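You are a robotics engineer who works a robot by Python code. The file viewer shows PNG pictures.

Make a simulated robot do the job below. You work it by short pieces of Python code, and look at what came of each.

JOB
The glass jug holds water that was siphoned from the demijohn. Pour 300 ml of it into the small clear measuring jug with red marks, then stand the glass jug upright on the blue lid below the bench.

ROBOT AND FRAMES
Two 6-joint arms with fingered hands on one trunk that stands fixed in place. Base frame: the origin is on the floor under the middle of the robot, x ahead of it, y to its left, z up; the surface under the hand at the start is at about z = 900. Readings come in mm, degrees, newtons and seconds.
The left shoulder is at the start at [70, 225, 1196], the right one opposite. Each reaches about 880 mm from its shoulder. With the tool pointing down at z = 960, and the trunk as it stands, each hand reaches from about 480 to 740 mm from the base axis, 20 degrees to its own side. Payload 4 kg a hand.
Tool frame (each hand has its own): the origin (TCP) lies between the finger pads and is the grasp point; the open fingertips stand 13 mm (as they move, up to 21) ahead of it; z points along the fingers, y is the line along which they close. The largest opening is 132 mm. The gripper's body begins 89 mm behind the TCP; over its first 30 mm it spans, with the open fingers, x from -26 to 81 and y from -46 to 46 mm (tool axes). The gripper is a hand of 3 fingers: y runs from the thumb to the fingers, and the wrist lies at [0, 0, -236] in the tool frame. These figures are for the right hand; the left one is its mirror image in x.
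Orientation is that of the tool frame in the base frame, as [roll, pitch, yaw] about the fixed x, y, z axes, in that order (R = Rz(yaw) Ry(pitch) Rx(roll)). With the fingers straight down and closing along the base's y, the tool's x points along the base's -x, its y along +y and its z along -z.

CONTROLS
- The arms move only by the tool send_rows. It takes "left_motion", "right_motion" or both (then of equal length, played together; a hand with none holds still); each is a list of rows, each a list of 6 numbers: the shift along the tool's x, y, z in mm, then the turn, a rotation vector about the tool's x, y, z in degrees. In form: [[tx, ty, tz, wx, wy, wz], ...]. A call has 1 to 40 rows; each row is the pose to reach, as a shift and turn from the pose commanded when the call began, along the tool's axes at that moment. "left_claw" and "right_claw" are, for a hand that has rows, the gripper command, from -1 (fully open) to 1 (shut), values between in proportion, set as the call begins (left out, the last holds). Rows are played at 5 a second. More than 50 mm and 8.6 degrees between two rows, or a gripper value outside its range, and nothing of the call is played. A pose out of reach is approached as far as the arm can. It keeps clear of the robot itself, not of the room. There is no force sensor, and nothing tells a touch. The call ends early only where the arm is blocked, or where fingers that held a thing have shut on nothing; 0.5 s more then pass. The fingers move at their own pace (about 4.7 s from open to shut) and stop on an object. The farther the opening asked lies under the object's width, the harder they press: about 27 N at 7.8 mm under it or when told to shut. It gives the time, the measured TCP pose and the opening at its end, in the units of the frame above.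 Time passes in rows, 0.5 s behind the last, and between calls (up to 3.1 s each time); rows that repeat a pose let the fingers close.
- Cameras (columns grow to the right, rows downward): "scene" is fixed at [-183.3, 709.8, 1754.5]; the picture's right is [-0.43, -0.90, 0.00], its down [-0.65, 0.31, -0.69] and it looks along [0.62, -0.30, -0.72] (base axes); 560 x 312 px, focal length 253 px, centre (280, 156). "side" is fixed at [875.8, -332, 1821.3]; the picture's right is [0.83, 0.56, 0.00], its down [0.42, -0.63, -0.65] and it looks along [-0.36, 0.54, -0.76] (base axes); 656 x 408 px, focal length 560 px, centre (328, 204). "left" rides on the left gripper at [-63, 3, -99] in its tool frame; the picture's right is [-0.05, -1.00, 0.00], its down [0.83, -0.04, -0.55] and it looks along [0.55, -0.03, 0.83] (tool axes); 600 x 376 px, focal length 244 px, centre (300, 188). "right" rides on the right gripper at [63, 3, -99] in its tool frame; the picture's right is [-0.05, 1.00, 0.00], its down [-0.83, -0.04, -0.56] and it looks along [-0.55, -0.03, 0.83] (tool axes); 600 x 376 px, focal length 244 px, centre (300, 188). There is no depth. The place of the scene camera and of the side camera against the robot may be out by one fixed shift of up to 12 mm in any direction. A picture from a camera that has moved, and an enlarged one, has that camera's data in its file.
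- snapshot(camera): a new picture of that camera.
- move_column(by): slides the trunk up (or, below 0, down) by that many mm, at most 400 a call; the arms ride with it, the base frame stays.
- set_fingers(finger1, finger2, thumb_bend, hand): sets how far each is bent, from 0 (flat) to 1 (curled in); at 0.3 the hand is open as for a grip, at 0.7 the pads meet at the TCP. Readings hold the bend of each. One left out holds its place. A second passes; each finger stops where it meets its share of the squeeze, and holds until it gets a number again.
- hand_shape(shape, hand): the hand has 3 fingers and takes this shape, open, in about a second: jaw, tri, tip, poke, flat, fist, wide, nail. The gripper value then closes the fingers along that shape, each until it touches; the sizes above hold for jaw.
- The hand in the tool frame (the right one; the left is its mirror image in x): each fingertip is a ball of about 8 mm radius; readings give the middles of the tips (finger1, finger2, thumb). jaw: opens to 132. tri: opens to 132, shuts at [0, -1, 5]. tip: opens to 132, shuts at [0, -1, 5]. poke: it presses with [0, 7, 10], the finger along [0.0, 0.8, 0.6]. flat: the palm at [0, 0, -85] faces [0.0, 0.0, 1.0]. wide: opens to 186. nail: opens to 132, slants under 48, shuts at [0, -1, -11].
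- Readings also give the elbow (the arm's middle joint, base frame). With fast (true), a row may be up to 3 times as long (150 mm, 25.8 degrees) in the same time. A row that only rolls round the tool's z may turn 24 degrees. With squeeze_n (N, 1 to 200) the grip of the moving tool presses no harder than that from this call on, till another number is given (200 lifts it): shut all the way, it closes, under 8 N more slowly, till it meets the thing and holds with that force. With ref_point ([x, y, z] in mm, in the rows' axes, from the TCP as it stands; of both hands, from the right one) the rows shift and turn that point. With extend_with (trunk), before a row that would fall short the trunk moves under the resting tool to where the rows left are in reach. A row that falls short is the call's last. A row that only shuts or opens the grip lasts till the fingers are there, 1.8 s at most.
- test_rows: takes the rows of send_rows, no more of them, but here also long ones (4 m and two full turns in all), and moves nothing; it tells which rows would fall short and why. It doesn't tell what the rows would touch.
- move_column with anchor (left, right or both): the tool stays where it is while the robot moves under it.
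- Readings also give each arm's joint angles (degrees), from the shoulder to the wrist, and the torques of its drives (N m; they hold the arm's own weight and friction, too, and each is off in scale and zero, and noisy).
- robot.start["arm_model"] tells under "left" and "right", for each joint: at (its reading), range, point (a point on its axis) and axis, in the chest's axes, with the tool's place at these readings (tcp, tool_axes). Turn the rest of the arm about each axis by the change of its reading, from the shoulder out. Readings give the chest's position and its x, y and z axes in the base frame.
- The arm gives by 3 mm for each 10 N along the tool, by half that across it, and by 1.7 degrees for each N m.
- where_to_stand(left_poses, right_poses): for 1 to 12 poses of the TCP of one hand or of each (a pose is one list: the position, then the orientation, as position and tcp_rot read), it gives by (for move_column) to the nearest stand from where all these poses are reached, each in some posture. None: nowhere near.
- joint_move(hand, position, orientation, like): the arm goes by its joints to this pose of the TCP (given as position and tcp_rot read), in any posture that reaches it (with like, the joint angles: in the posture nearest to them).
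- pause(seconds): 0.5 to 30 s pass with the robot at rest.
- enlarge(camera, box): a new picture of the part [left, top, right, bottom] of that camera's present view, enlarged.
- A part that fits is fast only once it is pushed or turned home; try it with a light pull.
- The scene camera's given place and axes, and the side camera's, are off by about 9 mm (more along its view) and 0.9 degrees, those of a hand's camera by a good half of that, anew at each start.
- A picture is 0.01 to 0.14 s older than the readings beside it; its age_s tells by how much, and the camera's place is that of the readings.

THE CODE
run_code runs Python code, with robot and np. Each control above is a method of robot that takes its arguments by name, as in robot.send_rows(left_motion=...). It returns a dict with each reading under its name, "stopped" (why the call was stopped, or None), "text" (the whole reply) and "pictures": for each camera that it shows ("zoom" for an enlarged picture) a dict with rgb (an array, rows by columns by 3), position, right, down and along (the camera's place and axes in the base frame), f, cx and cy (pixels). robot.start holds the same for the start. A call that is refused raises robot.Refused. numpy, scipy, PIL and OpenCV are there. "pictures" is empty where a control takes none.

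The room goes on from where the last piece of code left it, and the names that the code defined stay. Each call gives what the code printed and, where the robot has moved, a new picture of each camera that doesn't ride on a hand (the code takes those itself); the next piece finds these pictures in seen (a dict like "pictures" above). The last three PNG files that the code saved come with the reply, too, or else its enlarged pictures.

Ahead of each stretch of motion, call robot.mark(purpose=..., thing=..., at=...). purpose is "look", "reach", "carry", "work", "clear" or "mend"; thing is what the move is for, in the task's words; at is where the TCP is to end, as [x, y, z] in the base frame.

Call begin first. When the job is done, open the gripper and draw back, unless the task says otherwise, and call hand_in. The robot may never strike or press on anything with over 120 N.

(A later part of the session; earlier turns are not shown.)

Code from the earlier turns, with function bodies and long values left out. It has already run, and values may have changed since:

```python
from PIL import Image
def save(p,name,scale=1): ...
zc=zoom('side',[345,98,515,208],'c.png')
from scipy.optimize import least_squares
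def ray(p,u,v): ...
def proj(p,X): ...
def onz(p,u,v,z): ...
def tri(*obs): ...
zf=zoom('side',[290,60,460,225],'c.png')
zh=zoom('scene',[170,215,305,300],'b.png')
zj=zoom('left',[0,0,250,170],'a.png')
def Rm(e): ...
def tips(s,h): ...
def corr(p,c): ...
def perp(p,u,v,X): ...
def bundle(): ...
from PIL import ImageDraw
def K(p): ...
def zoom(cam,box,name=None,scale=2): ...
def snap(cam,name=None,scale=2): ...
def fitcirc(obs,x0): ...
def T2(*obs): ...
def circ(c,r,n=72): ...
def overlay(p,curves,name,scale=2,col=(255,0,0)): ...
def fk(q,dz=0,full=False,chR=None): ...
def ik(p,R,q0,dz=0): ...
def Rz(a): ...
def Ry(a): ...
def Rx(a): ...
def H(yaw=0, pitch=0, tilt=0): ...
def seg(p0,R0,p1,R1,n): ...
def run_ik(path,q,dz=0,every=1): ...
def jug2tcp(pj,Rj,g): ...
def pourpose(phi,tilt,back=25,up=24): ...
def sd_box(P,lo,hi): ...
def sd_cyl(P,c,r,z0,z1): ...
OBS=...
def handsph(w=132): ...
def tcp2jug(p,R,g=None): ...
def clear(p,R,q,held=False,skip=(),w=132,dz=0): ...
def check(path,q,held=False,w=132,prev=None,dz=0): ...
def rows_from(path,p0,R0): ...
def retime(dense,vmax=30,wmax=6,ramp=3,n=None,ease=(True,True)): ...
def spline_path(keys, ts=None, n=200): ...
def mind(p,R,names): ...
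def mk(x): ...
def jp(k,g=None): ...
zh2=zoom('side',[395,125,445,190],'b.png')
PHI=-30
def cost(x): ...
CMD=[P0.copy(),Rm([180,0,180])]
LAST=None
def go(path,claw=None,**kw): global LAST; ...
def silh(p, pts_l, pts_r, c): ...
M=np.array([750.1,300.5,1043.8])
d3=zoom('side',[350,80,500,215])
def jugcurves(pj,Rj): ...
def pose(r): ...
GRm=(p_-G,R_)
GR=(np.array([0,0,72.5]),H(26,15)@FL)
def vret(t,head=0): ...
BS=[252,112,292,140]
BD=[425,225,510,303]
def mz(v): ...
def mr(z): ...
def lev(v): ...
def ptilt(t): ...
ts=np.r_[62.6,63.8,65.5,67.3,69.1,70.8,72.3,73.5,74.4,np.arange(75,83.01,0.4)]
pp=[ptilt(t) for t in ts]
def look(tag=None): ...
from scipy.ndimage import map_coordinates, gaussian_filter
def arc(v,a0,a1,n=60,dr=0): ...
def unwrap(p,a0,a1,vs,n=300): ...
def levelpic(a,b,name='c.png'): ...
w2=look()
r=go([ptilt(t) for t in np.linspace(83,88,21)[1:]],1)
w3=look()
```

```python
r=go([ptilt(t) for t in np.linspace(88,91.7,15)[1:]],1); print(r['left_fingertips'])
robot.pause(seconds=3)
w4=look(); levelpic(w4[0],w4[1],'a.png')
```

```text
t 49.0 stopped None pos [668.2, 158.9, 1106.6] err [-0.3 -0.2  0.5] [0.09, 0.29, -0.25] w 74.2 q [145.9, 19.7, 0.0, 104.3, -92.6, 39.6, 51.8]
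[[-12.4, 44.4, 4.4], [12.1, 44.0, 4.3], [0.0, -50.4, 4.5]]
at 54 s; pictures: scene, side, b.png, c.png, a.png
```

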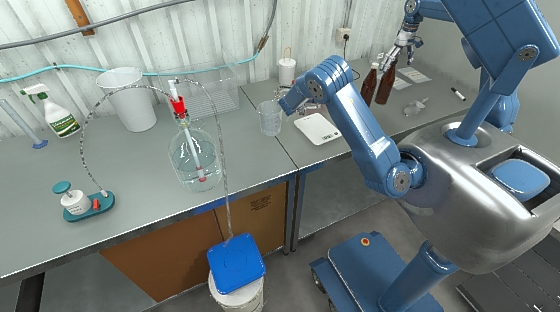

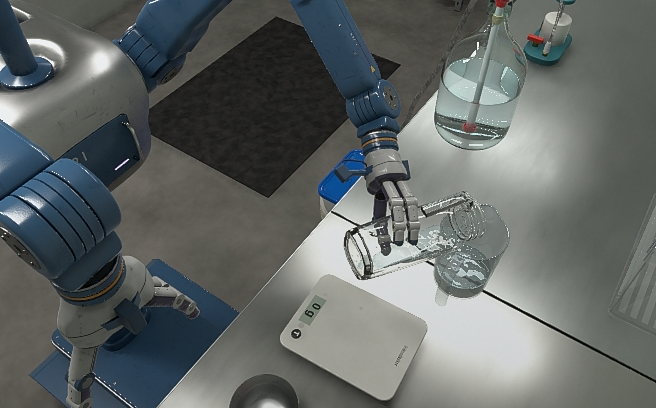

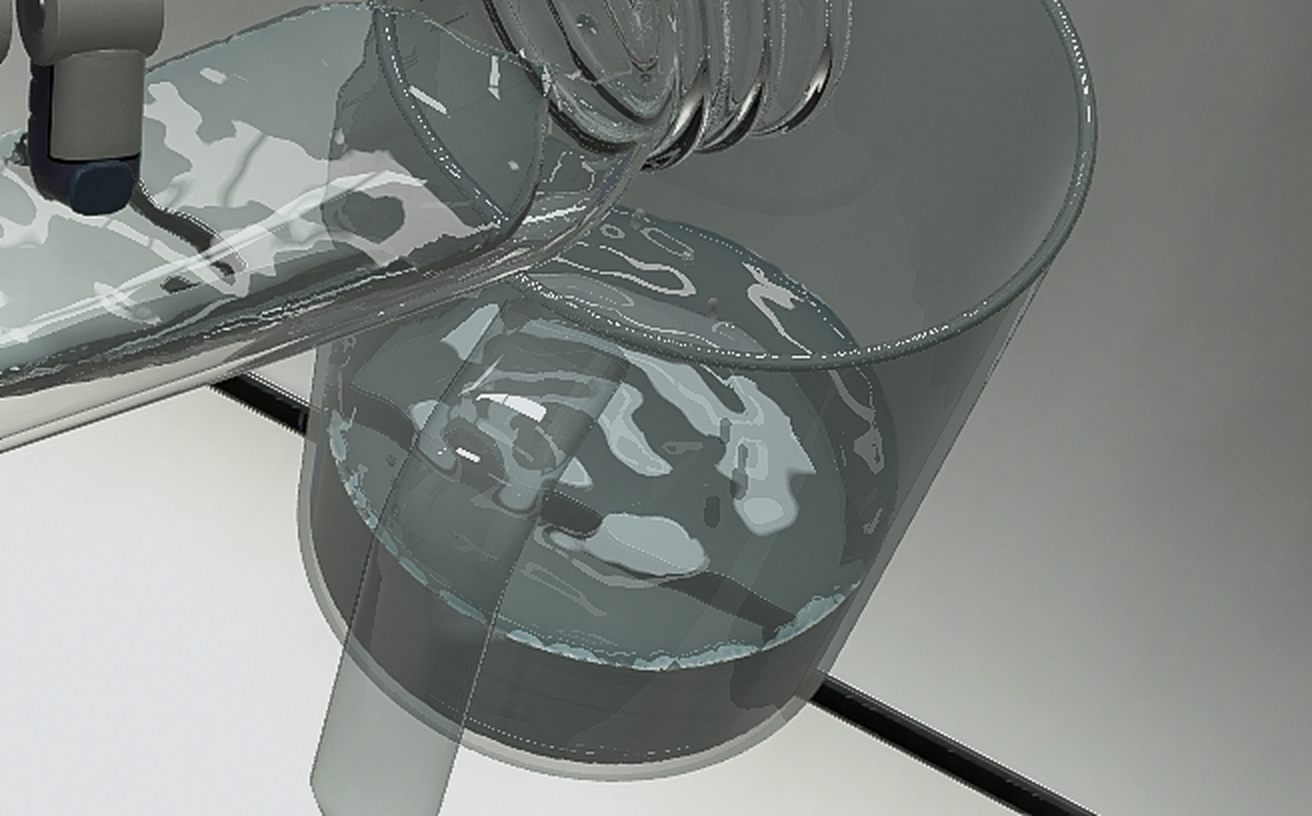

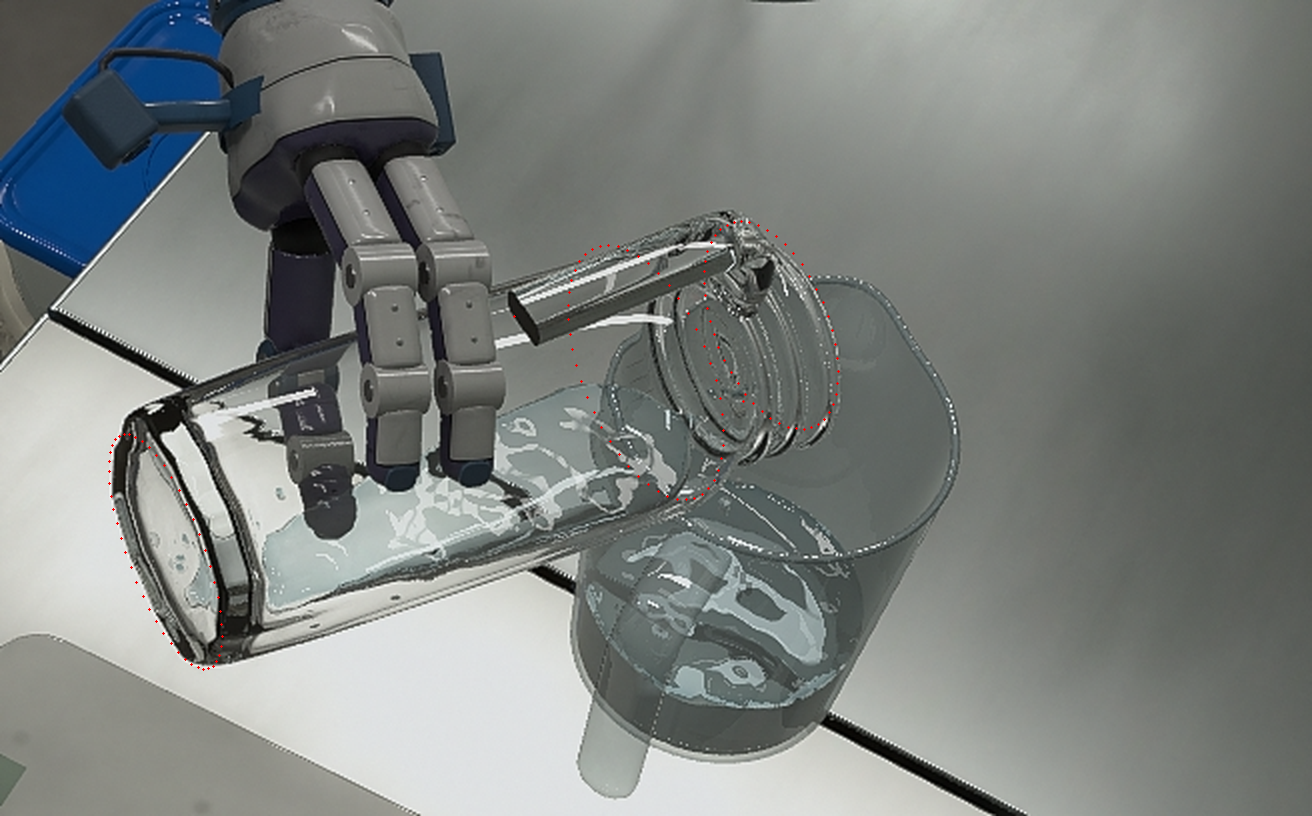

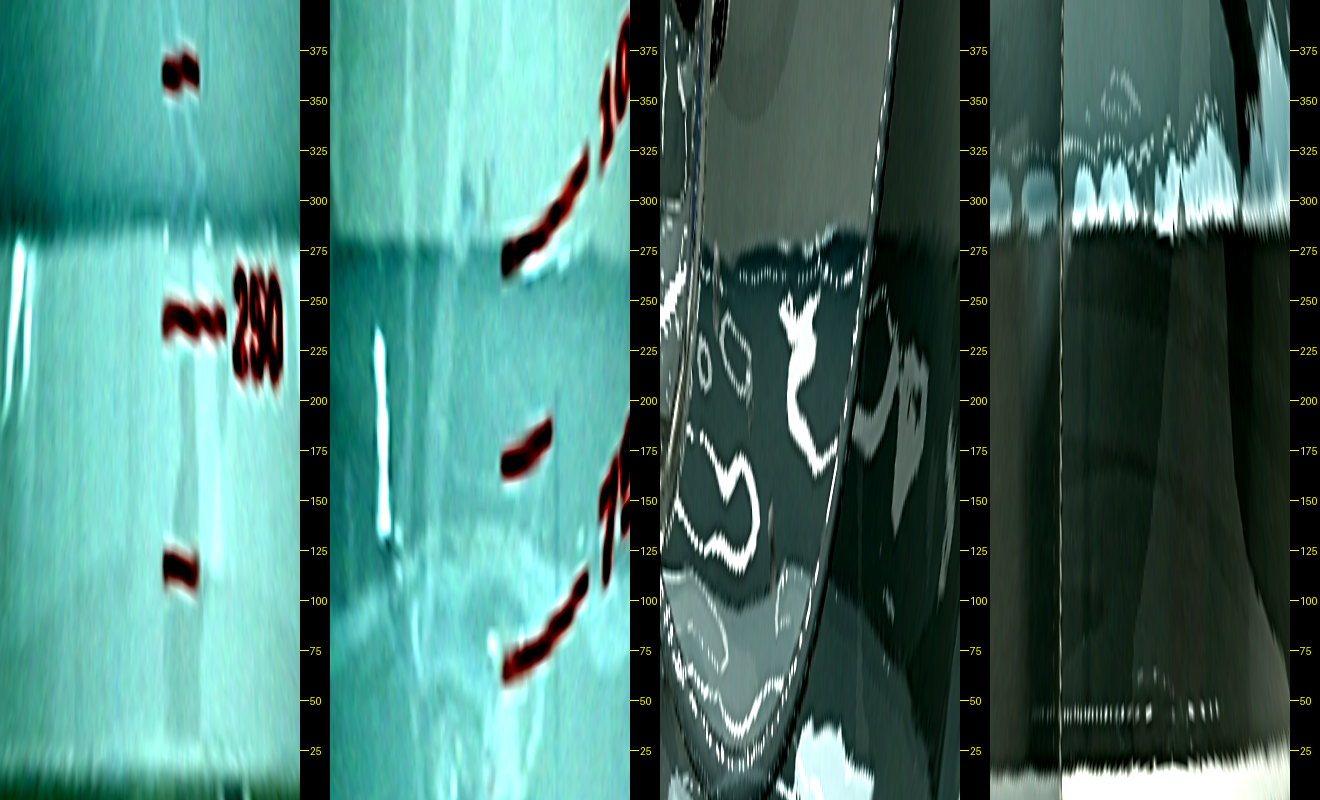

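```python
r=go([ptilt(t) for t in np.linspace(91.7,93.4,7)[1:]],1); print(r['left_fingertips'])
robot.pause(seconds=2.5)
w5=look(); levelpic(w5[0],w5[1],'a.png')
```

```text
t 58.6 stopped None pos [667.4, 159.9, 1110.9] err [-1.7 -0.4  0.5] [-0.08, 0.32, 0.02] w 74.2 q [146.2, 20.2, 0.0, 104.0, -93.6, 40.1, 54.3]
[[-12.4, 44.4, 4.4], [12.1, 44.0, 4.3], [0.0, -50.4, 4.5]]
at 63 s; pictures: scene, side, b.png, c.png, a.png
```

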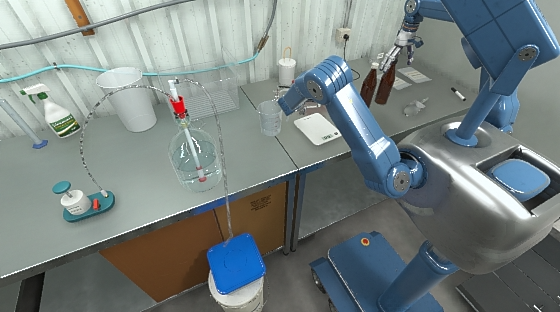

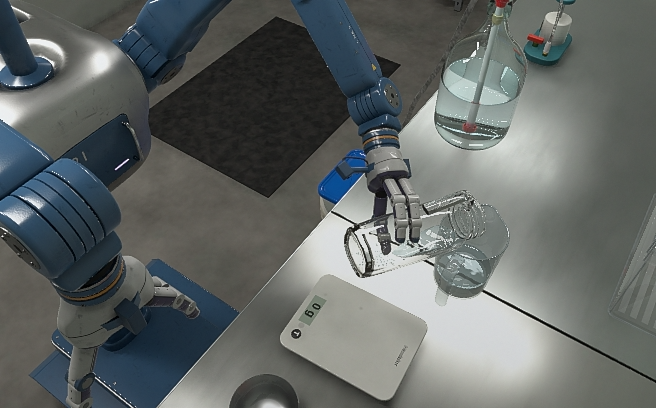

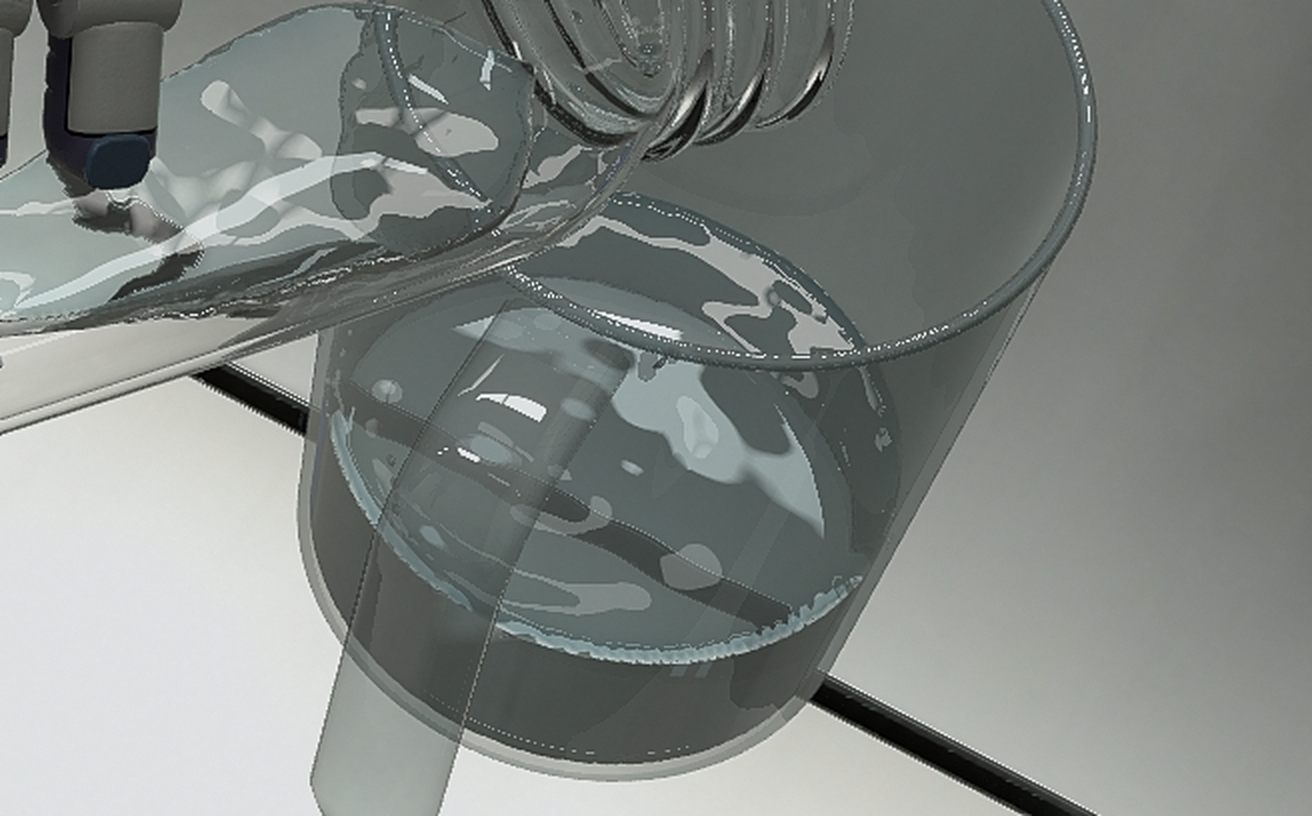

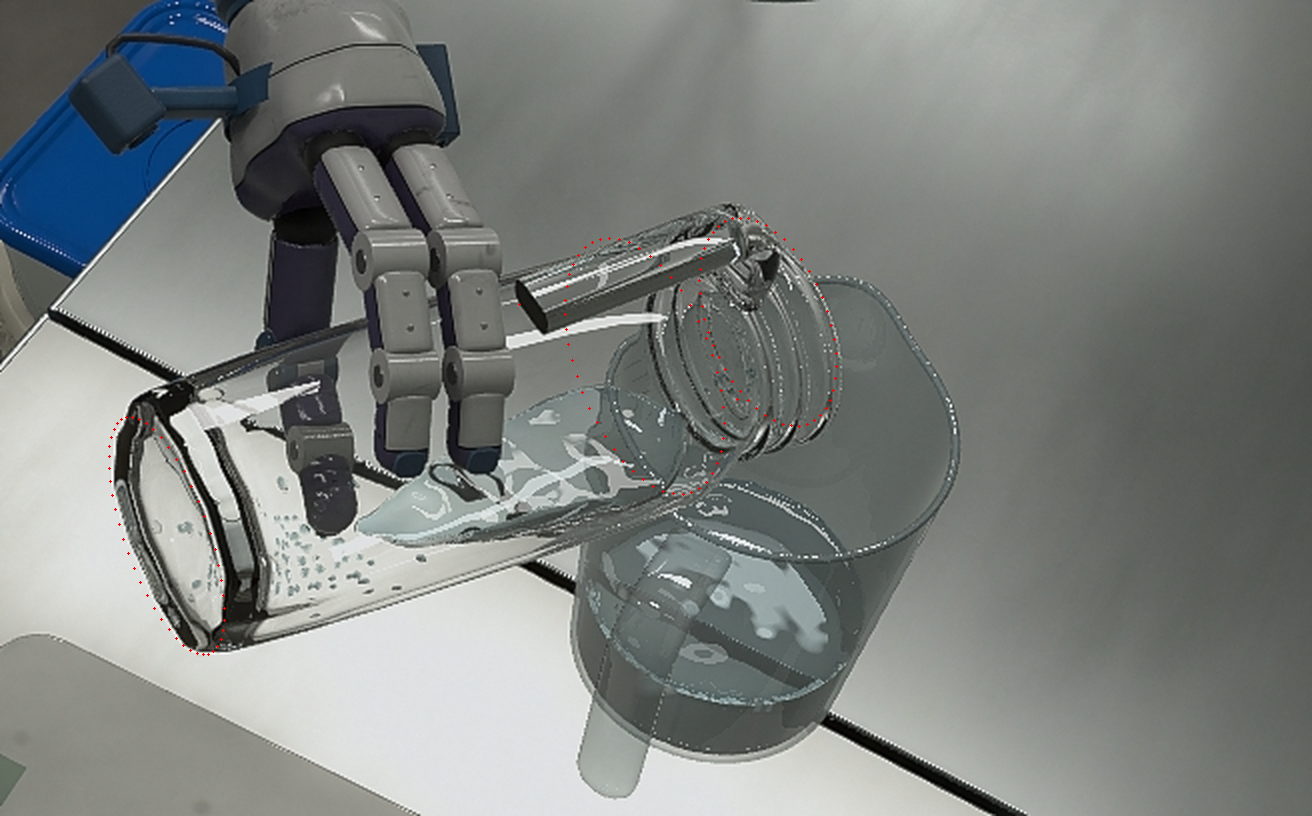

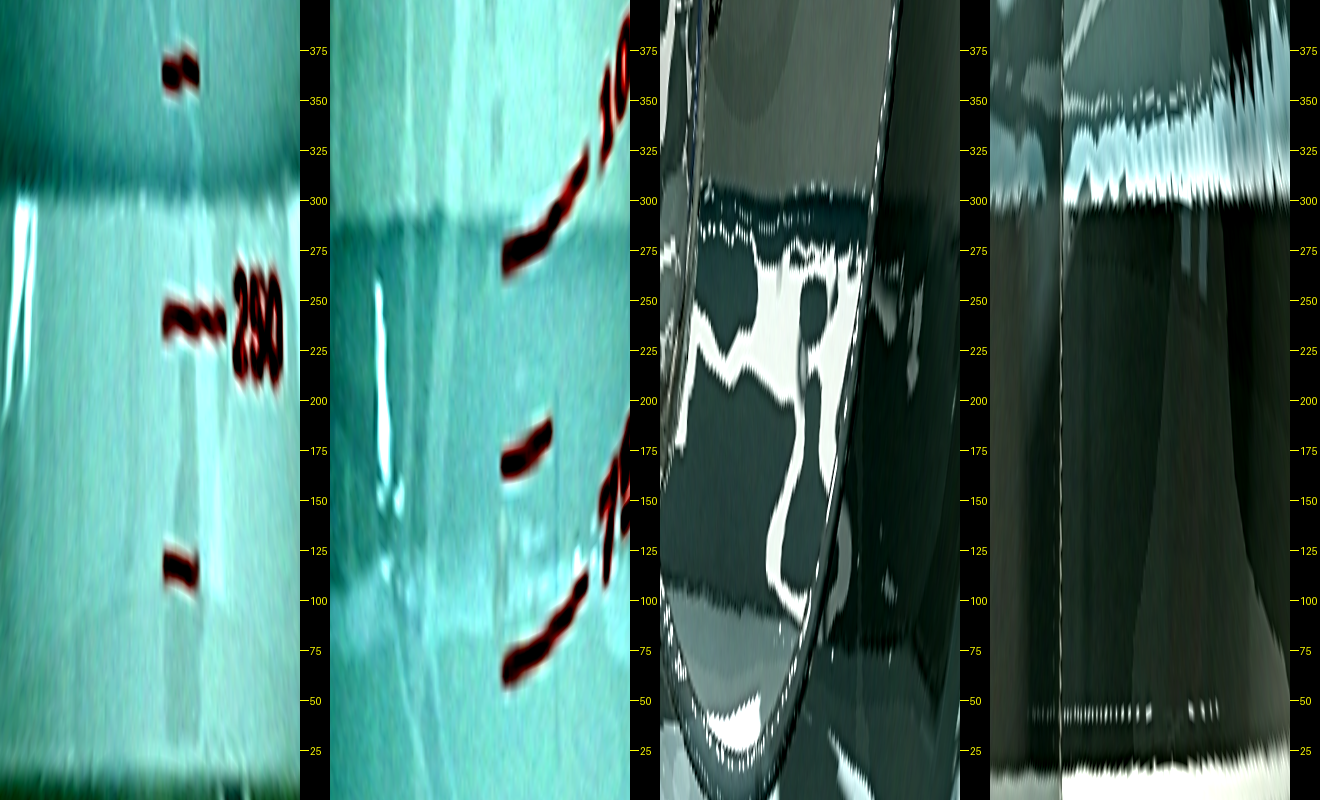

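```python
w6=(zoom('scene',BS),zoom('side',BD)); levelpic(*w6,'a.png')
ld=zoom('scene',[195,228,275,298],'b.png')
def rsq(c,hw,rc,yaw,z,n=30):
    P=[]
    for k,(sx,sy) in enumerate([(1,1),(-1,1),(-1,-1),(1,-1)]):
        t=np.radians(np.linspace(90*k,90*k+90,8)); P.append(np.stack([sx*(hw-rc)+rc*np.cos(t),sy*(hw-rc)+rc*np.sin(t),0*t],1))
    Q=[]
    for k in range(4): Q+=[P[k],np.linspace(P[k][-1],P[(k+1)%4][0],n)]
    return np.vstack(Q)@Rz(yaw).T+[c[0],c[1],z]
obs=[(zh,[(337,295),(355,245),(420,213),(560,153),(625,134),(668,160),(715,265),(766,400),(750,447),(620,512),(465,585),(410,555),(372,420)]),
(zf,[(376,645),(385,608),(460,525),(535,453),(575,443),(630,462),(390,677),(440,704)]),
(d3,[(10,665),(25,620),(120,520),(20,700),(90,738)]),
(zj,[(858,545),(873,630),(845,675),(760,673),(528,520)])]
def f(x):
    out=[]
    for p,pts in obs:
        for u,v in pts:
            X=(onz(K(p),u/2,v/2,x[2])-[x[0],x[1],0])@Rz(x[5]); d=np.abs(X[:2])-(x[3]-x[4]); out.append(np.linalg.norm(np.maximum(d,0))+min(d.max(),0)-x[4])
    return out
s=least_squares(f,[330,675,560,115,25,0]); print(s.x,s.fun); LD=s.x
print('lid circ',fitcirc([(zh,[(460,345),(550,252),(630,325),(540,421),(485,280),(605,272),(605,390),(485,402)]),(zc,[(62,635),(165,550),(95,575)]),(d3,[(202,630),(280,560),(225,583)])],[400,600,500,50]))
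print('lid circ+left',fitcirc([(zh,[(460,345),(550,252),(630,325),(540,421),(485,280),(605,272),(605,390),(485,402)]),(zj,[(767,540),(735,585),(625,525)])],[400,600,500,50]))
print('bend',T2((zh,515,152),(zh2,150,212)),T2((zh,515,152),(zj,520,578)))
for u,v in [(495,182),(480,205),(463,232)]:
    print(u,v,[T2((zh,u,v),(zh2,a,b)) for a,b in [(138,290),(148,375)]],[T2((zh,u,v),(zj,a,b)) for a,b in [(555,560),(572,522)]])
overlay(zf,[rsq(LD[:2],LD[3],LD[4],LD[5],LD[2])],'c.png')
```

```text
[323.7 675.6 567.6 116.6  42.1   0.8] [-2.   2.4  0.7  0.1 -1.4 -2.9 -3.1 -2.8  1.2 -1.4 -0.7 -0.8 -2.8 -1.2
  1.5  2.1  1.1  3.6  2.   2.2  2.4 -0.6  1.3 -0.1  2.7  1.5  1.7 -0.7
 -1.7 -2.8 -1.6]
lid circ (array([328.9, 676.3, 566.6,  53.7]), np.float64(1.6622169171260026))
lid circ+left (array([331.9, 676.2, 559.8,  53.7]), np.float64(1.8978208251977762))
bend (array([355.4, 666.6, 761.2]), array([5.3, 5.3])) (array([358.1, 666.3, 755. ]), array([4.9, 4.9]))
495 182 [(array([354. , 677.9, 731.2]), array([0.3, 0.3])), (array([361.9, 675.8, 712.3]), array([2.7, 2.7]))] [(array([358.6, 675.9, 719.1]), array([2.6, 2.6])), (array([372.6, 675.5, 693.1]), array([2.2, 2.2]))]
480 205 [(array([349.1, 689.1, 720.2]), array([1.3, 1.3])), (array([357. , 687.2, 700.9]), array([3.7, 3.7]))] [(array([354.2, 686.7, 706.2]), array([4.3, 4.3])), (array([368.3, 686.6, 679.3]), array([3.9, 3.9]))]
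463 232 [(array([343.3, 702.1, 707.3]), array([2.3, 2.3])), (array([351.2, 700.4, 687.6]), array([4.8, 4.8]))] [(array([348.8, 699.2, 691.2]), array([6., 6.])), (array([363.2, 699.4, 663.2]), array([5.7, 5.7]))]
at 68 s; pictures: a.png, b.png, c.png
```

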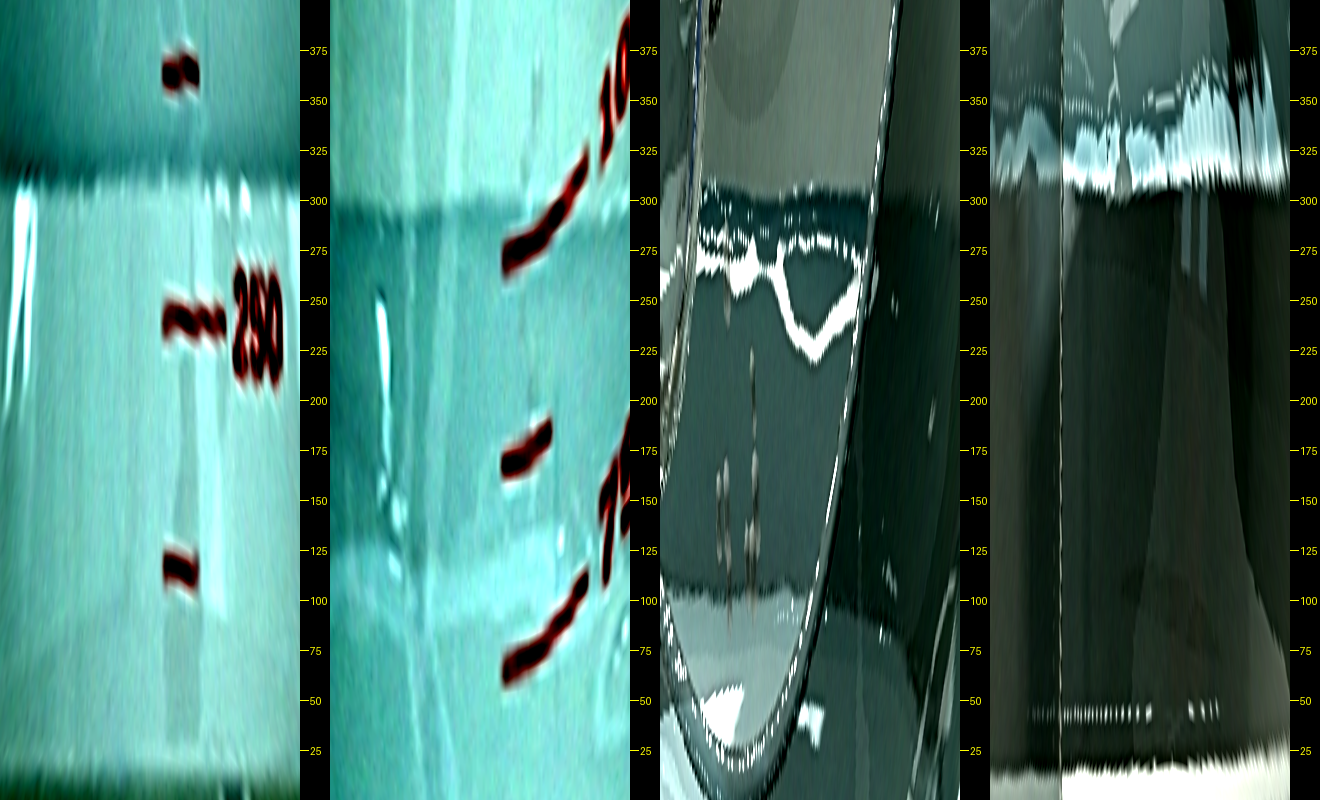

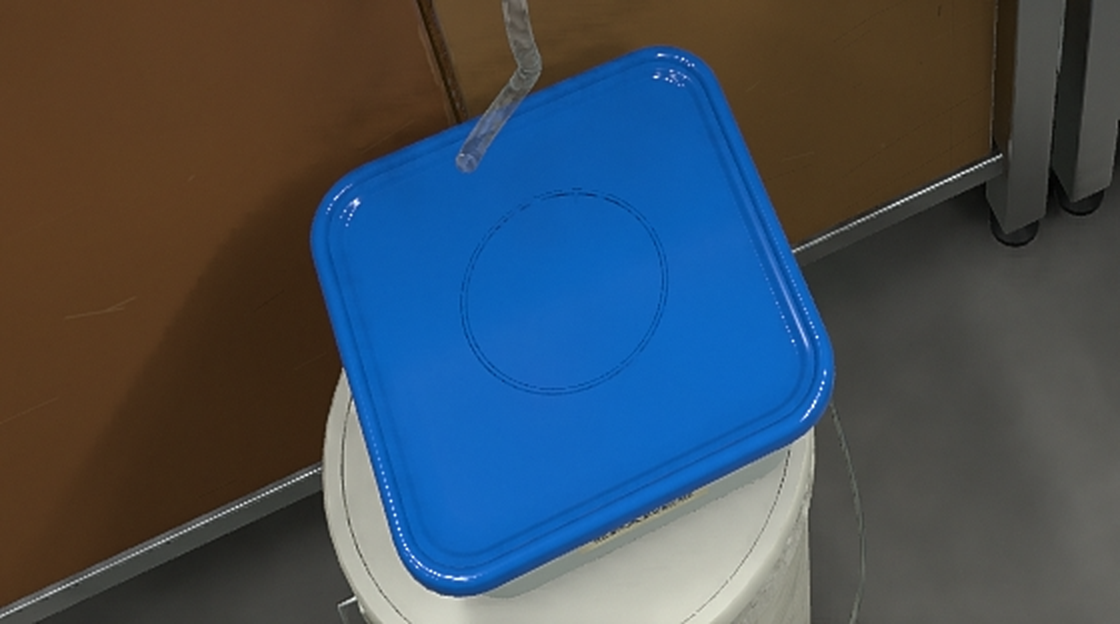

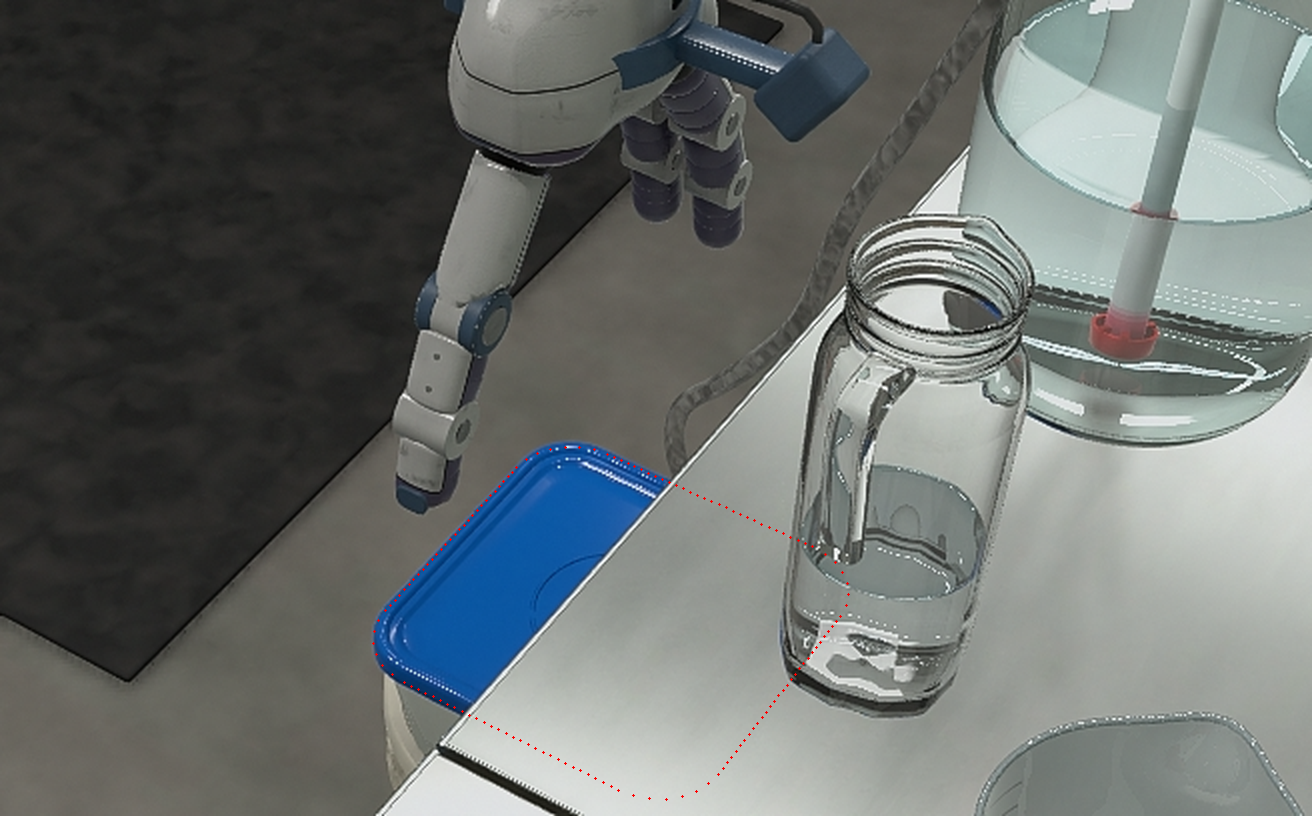

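```python
r=go([ptilt(t) for t in (92.3,90,86.5,82,77,72,68,65.7,65)],1)
HOSE=np.array([(575,640,1330),(562,590,1266),(545,590,1193),(518,601,1107),(483,616,1020),(450,629,917),(403,649,823),(356,667,758),(353,680,722),(349,701,688)],float)
HOSEP=np.vstack([np.linspace(a,b,12) for a,b in zip(HOSE[:-1],HOSE[1:])])
OBS['lid']=lambda P:sd_box(P,[208,557,0],[446,795,567])
plid=np.array([289,642,566+72.5]); pab=plid+[-1,-8,32]
keys=[[*CMD[0],PHI,65],[630,195,1050,-26,28],[562,345,1027,2,2],[480,432,1020,32,0],[372,470,1010,58,0],[325,520,885,61,0],[295,600,745,54,0],[*pab,50,0]]
path5=retime([jp(k) for k in spline_path(keys,[0,1,2,3,4,5,6,6.5])],40,7,3)
print(len(path5)); check(path5[::2],np.array(LAST['left_joint angles']),True,84)
t=robot.test_rows(left_motion=rows_from(path5,*CMD))['text']; print(t)
if t.startswith('every'):
    robot.mark(purpose='carry',thing='glass jug to the blue lid',at=[float(v) for v in plid])
    r=go(path5,1); print(r['left_fingertips'],r['chest position']); r6=r
    L6=snap('left'); d6=zoom('side',[290,100,410,220]); s6=zoom('scene',[185,205,305,305])
    cv=jugcurves(*tcp2jug(*pose(r),GRm))+[circ([329,676,566],53.7)]
    overlay(L6,cv+[rsq([327,676],116,35,0,568)],'a.png'); overlay(d6,cv+[tips(r,'left')],'b.png'); overlay(s6,cv+[tips(r,'left')],'c.png')
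```

```text
t 73.3 stopped None pos [662.3, 147.9, 1061.1] err [-0.4 -1.3 -0.1] [0.22, 0.2, 0.03] w 74.2 q [145.6, 9.4, 0.0, 114.0, -57.9, 34.2, 3.2]
9
0 [ 662.  149. 1061.] [146.  10. 114. -57.  34.   1.] e0 dq2  | meas 24 scale 73 bench 93
1 [ 658.  153. 1060.] [147.   7. 118. -45.  35. -14.] e0 dq15 step 6 8.6 | meas 34 scale 66 bench 86
2 [ 648.  166. 1056.] [148.   4. 123. -29.  38. -36.] e0 dq22 step 18 12.6 | meas 45 scale 57 bench 77
3 [ 635.  186. 1052.] [148.   3. 128. -16.  45. -55.] e0 dq18 step 24 11.1 | meas 49 scale 52 bench 70
4 [ 630.  195. 1050.] [148.   2. 130. -12.  48. -60.] e0 dq6 step 10 3.9 | meas 50 scale 54 bench 68
every row is in reach
left fingertips at the last pose, as now bent (base frame): [[630.0, 149.0, 1057.0], [641.0, 159.0, 1076.0], [631.0, 239.0, 1027.0]]
t 76.1 stopped None pos [628.5, 194.5, 1050.6] err [-1.5 -0.5  0.6] [0.05, 0.16, -0.02] w 74.2 q [147.5, 2.1, 0.0, 129.3, -12.3, 47.5, -60.2]
[[-12.4, 44.4, 4.4], [12.1, 44.0, 4.3], [0.0, -50.4, 4.5]] [24.0, 0.7, 1195.2]
at 76 s; pictures: scene, side, a.png, b.png, c.png
```

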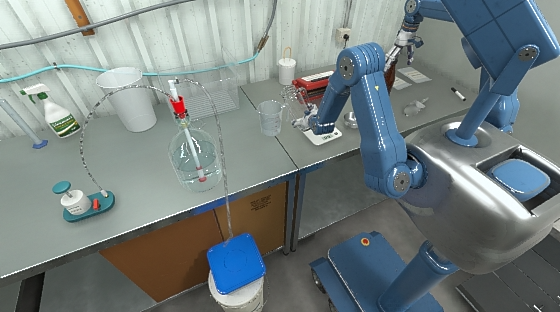

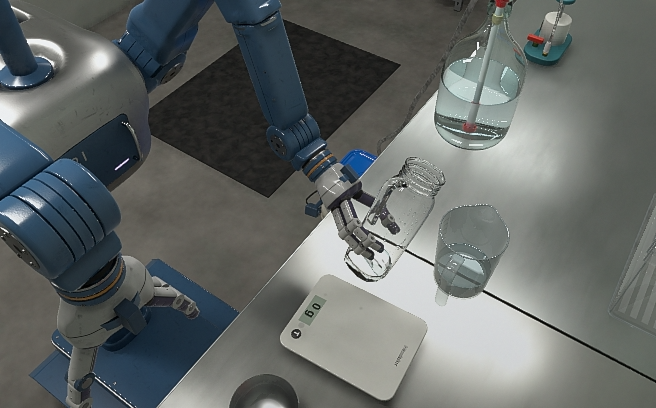

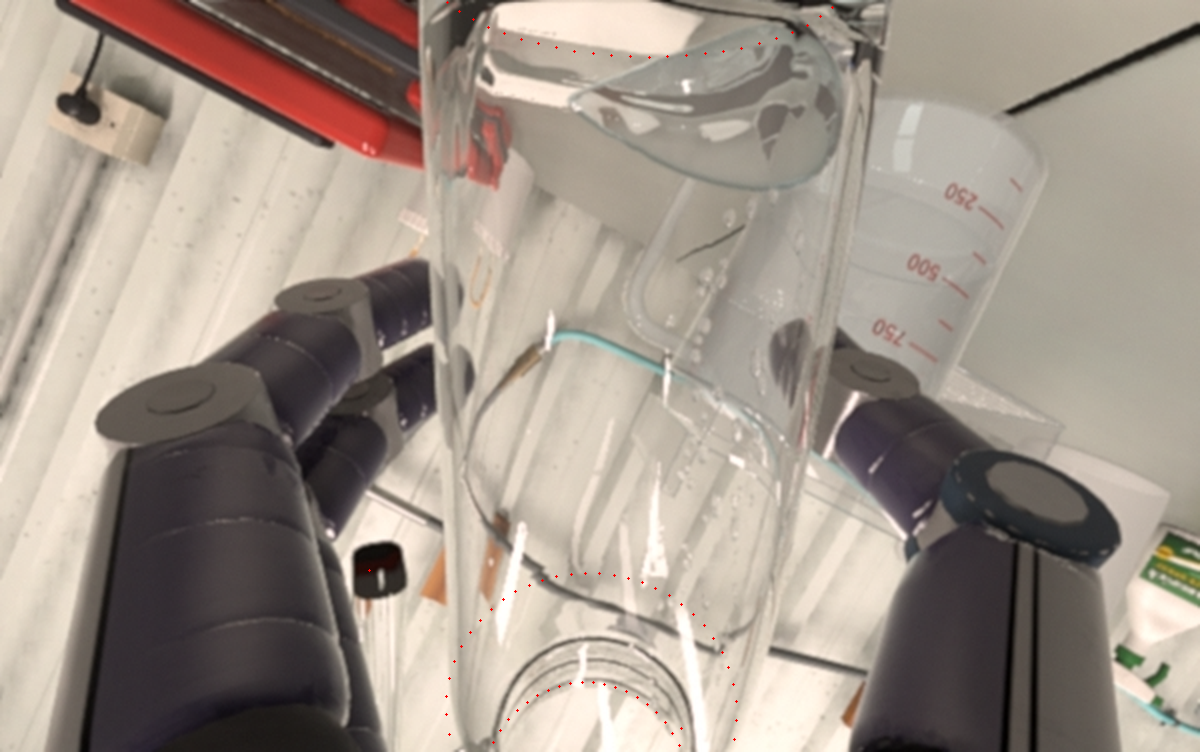

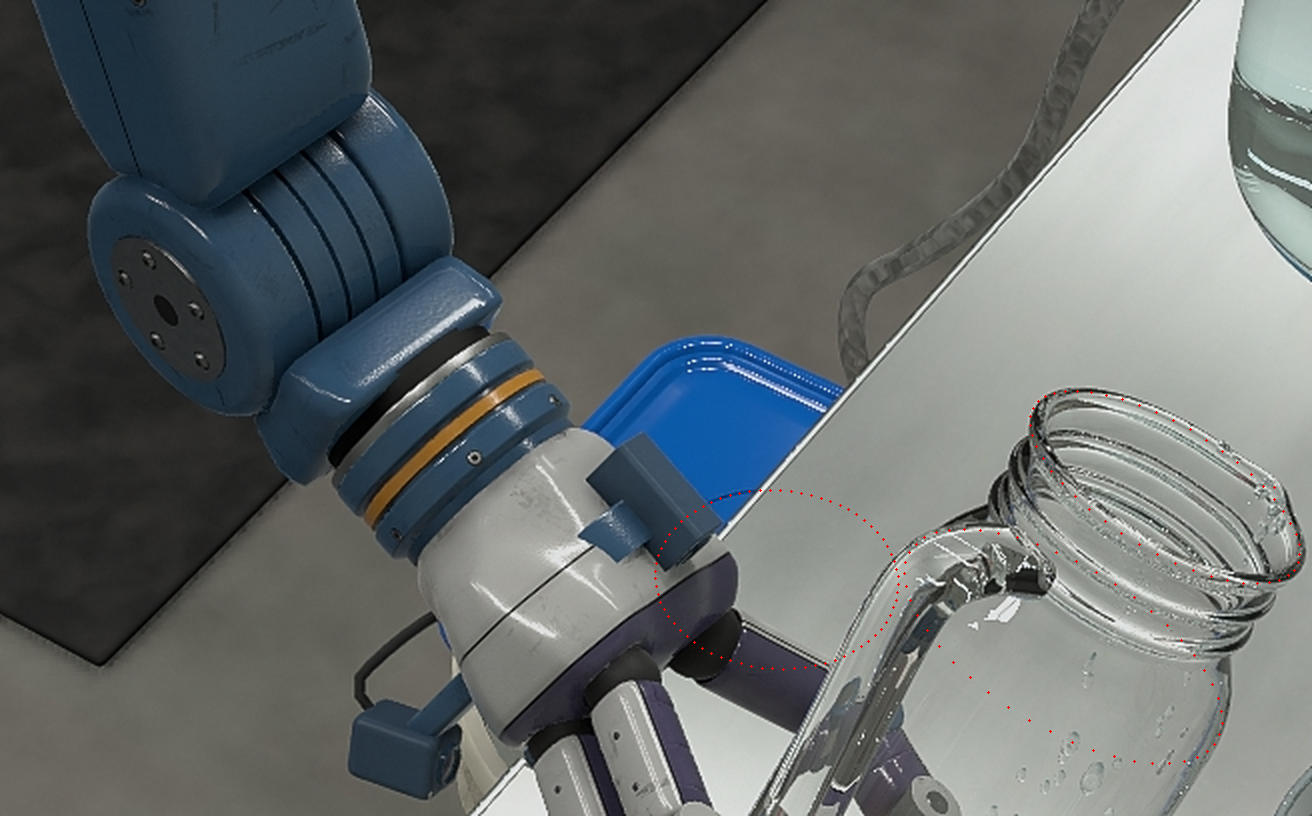

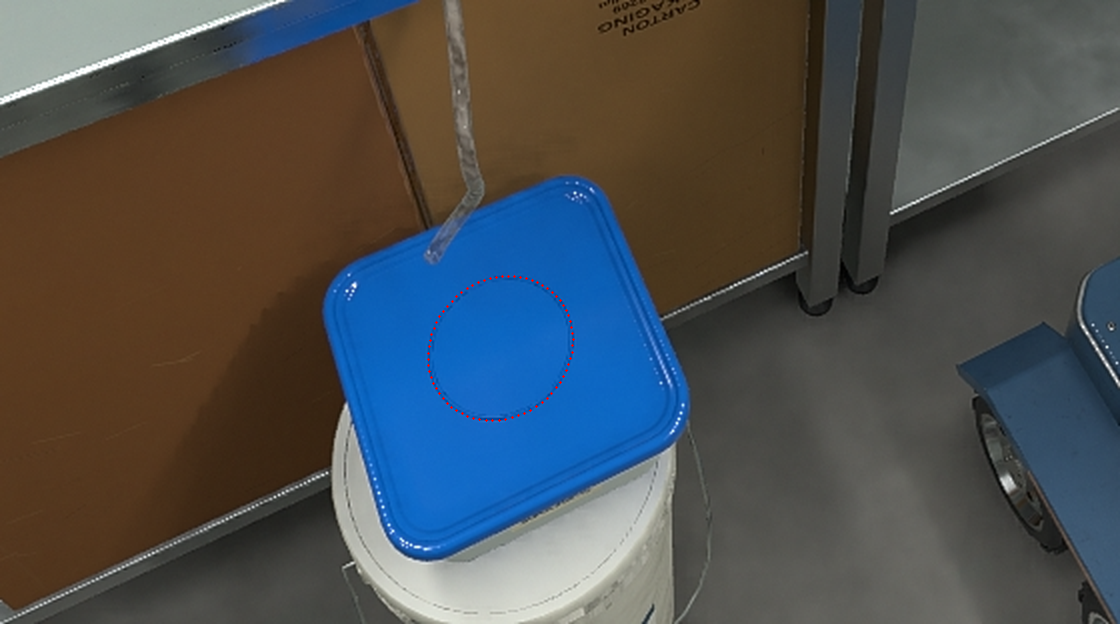

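```python
w7=(zoom('scene',BS,'a.png'),zoom('side',BD)); levelpic(*w7,'b.png')
l7=zoom('left',[420,45,540,165],'c.png')
```

```text
at 76 s; pictures: a.png, b.png, c.png
```

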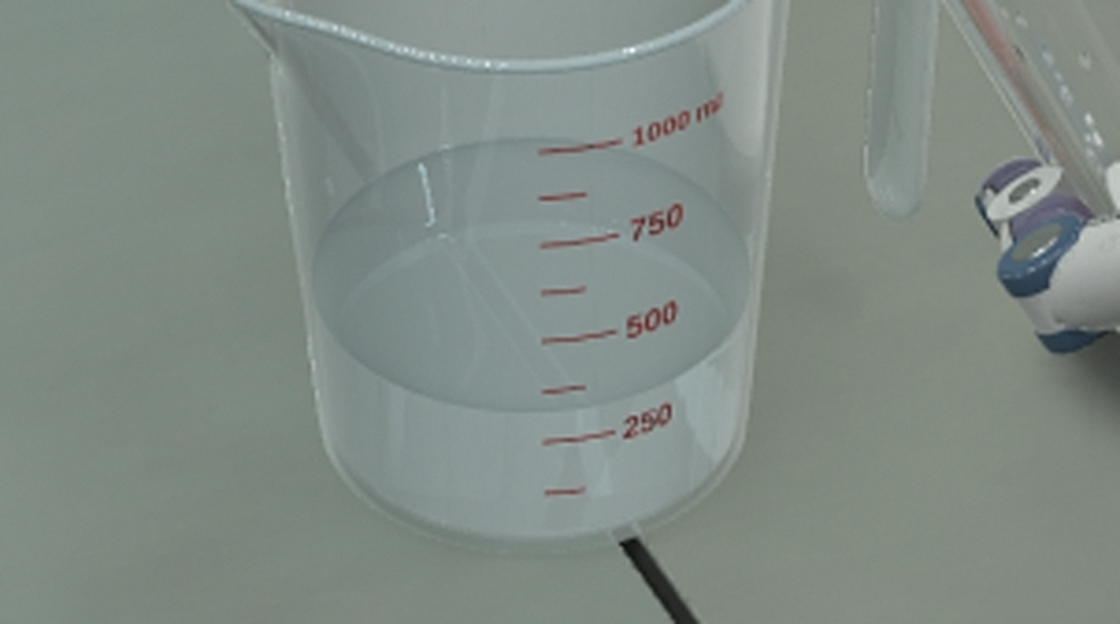

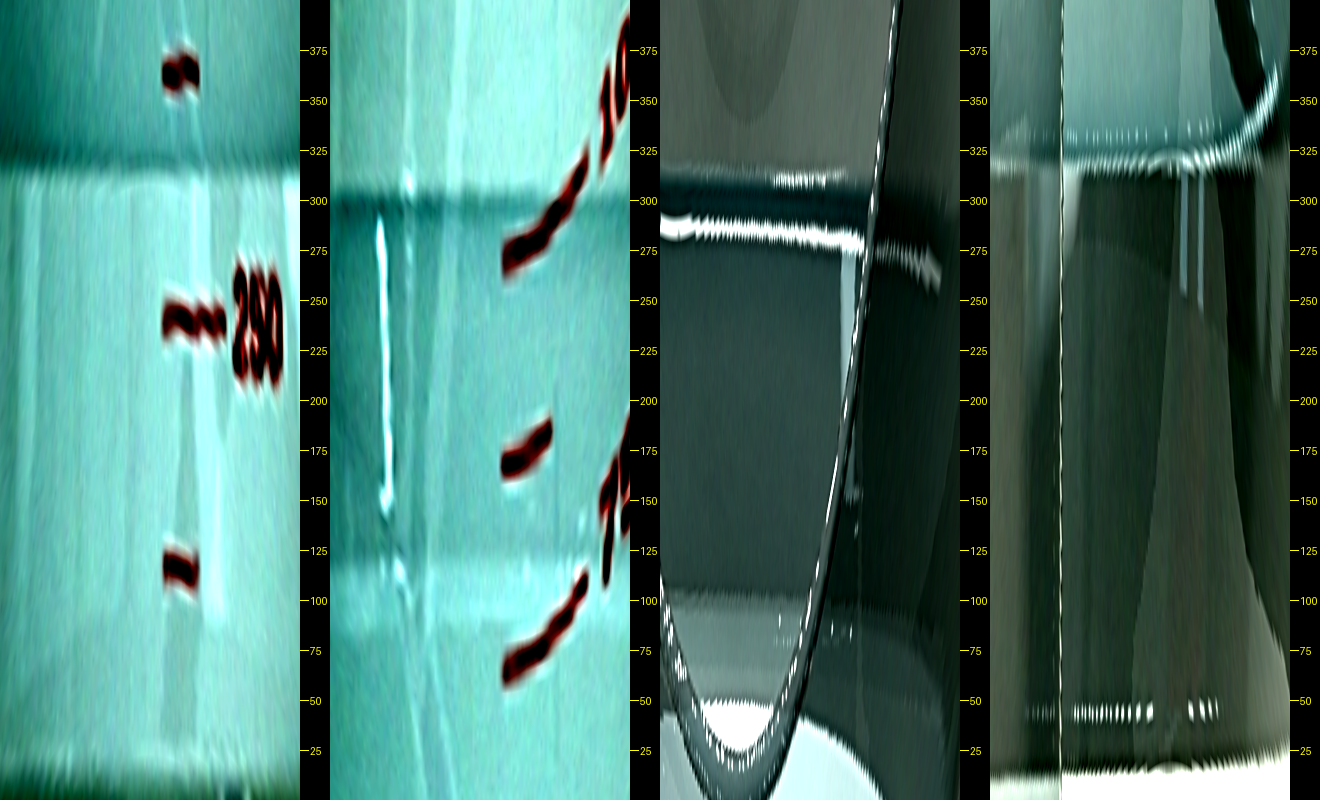

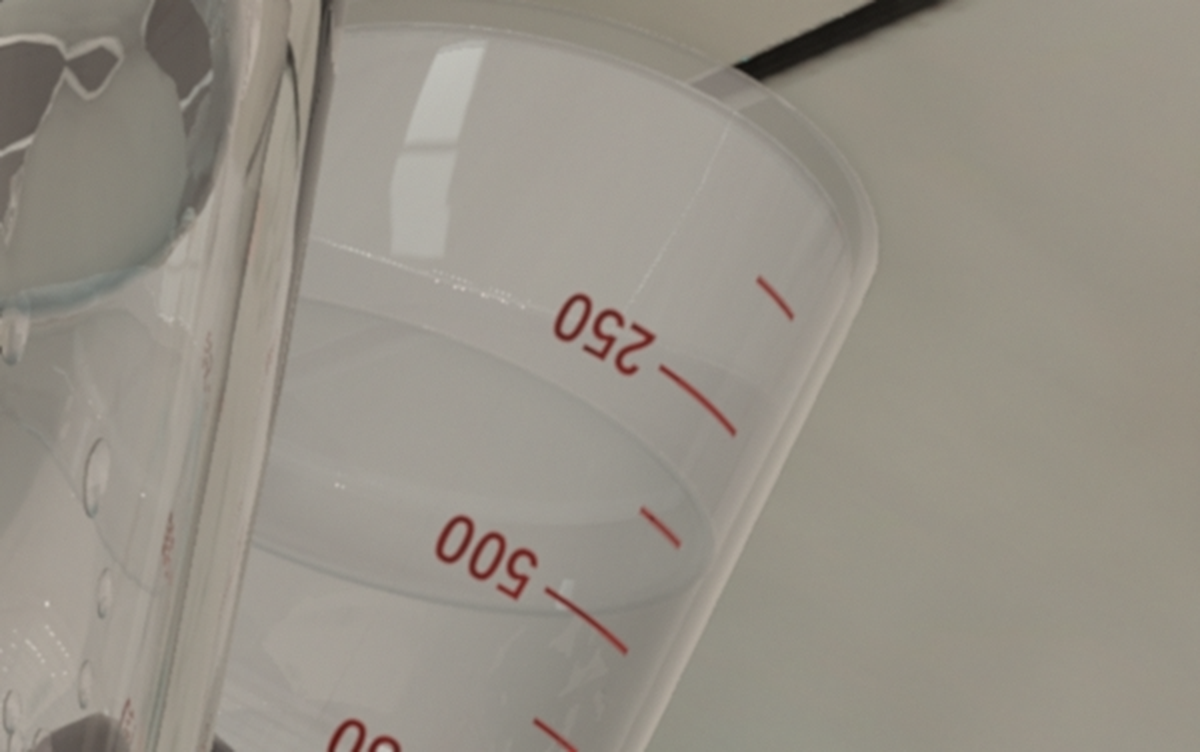

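```python
keys=[[*CMD[0],-26,28],[562,345,1027,2,2],[480,432,1020,32,0],[372,470,1010,58,0],[325,520,885,61,0],[295,600,745,54,0],[*pab,50,0]]
path5=retime([jp(k) for k in spline_path(keys,np.array([0,1.2,2.1,3,4,5,5.5])/5.5)],40,7,3)
print(len(path5)); check(path5[1::2]+path5[-1:],np.array(LAST['left_joint angles']),True,84)
t=robot.test_rows(left_motion=rows_from(path5,*CMD))['text']; print(t)
assert np.linalg.norm(path5[-1][0]-pab)<0.5
if t.startswith('every'):
    r=go(path5,1); print(r['left_fingertips'],r['chest position']); r6=r
    L6=snap('left'); d6=zoom('side',[290,100,410,220]); s6=zoom('scene',[185,205,305,305])
    cv=jugcurves(*tcp2jug(*pose(r),GRm))+[circ([329,676,566],53.7)]
    overlay(L6,cv+[rsq([327,676],116,35,0,568)],'a.png'); overlay(d6,cv+[tips(r,'left')],'b.png'); overlay(s6,cv+[tips(r,'left')],'c.png')
```

```text
31
0 [ 626.  209. 1047.] [147.   3. 131.  -8.  50. -66.] e0 dq6  | meas 46 scale 57 bench 66
1 [ 613.  247. 1041.] [145.   6. 134.   1.  59. -79.] e0 dq13 step 40 10.2 | meas 43 bench 61 scale 66
2 [ 595.  288. 1034.] [142.   7. 136.  10.  68. -88.] e0 dq9 step 45 10.9 | meas 53 bench 57 scale 89
3 [ 572.  329. 1029.] [139.   8. 138.  20.  76. -93.] e0 dq9 step 48 10.6 | bench 54 meas 77 scale 125
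4 [ 545.  369. 1025.] [138.   8. 138.  30.  79. -93.] e0 dq10 step 48 10.6 | bench 52 meas 103 scale 145
5 [ 517.  403. 1023.] [137.   8. 138.  41.  81. -92.] e0 dq11 step 44 11.1 | bench 50 meas 135 hose 145
6 [ 484.  430. 1020.] [136.   7. 138.  52.  81. -91.] e0 dq11 step 43 11.3 | bench 48 hose 124 demi 134
7 [ 444.  446. 1018.] [136.   5. 137.  64.  79. -89.] e0 dq12 step 43 11.2 | bench 45 hose 122 demi 136
8 [ 400.  459. 1014.] [135.   5. 138.  75.  79. -87.] e0 dq10 step 46 10.9 | bench 46 hose 128 demi 149
9 [354. 484. 987.] [129.  17. 139.  72.  89. -82.] e0 dq13 step 60 6.5 | bench 63 hose 125 demi 157
10 [333. 508. 917.] [114.  24. 132.  65.  92. -76.] e0 dq15 step 77 1.3 | bench 60 hose 110 demi 153
11 [315. 539. 849.] [101.  29. 123.  56.  92. -72.] e0 dq14 step 77 0.7 | bench 77 hose 85 demi 153
12 [302. 577. 786.] [ 88.  33. 112.  47.  90. -70.] e0 dq13 step 74 3.7 | hose 56 bench 92 lid 147
13 [292. 611. 721.] [ 74.  31.  97.  43.  84. -68.] e0 dq14 step 74 3.7 | hose 37 bench 74 lid 82
14 [288. 632. 676.] [ 64.  29.  85.  42.  79. -67.] e0 dq12 step 50 2.4 | hose 28 lid 37 bench 70
15 [288. 634. 671.] [ 63.  29.  84.  42.  79. -67.] e0 dq2 step 6 0.3 | hose 27 lid 31 bench 71
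every row is in reach
left fingertips at the last pose, as now bent (base frame): [[330.0, 625.0, 658.0], [332.0, 631.0, 681.0], [240.0, 650.0, 670.0]]
t 83.3 stopped None pos [286.9, 634.5, 670.2] err [-1.1  0.5 -0.3] [0.17, -0.15, 0.11] w 74.3 q [63.0, 28.8, 0.0, 83.4, 42.8, 78.4, -67.0]
[[-12.6, 45.0, 5.8], [12.1, 44.0, 4.3], [0.0, -50.4, 4.5]] [23.3, 1.1, 1195.0]
at 83 s; pictures: scene, side, a.png, b.png, c.png
```

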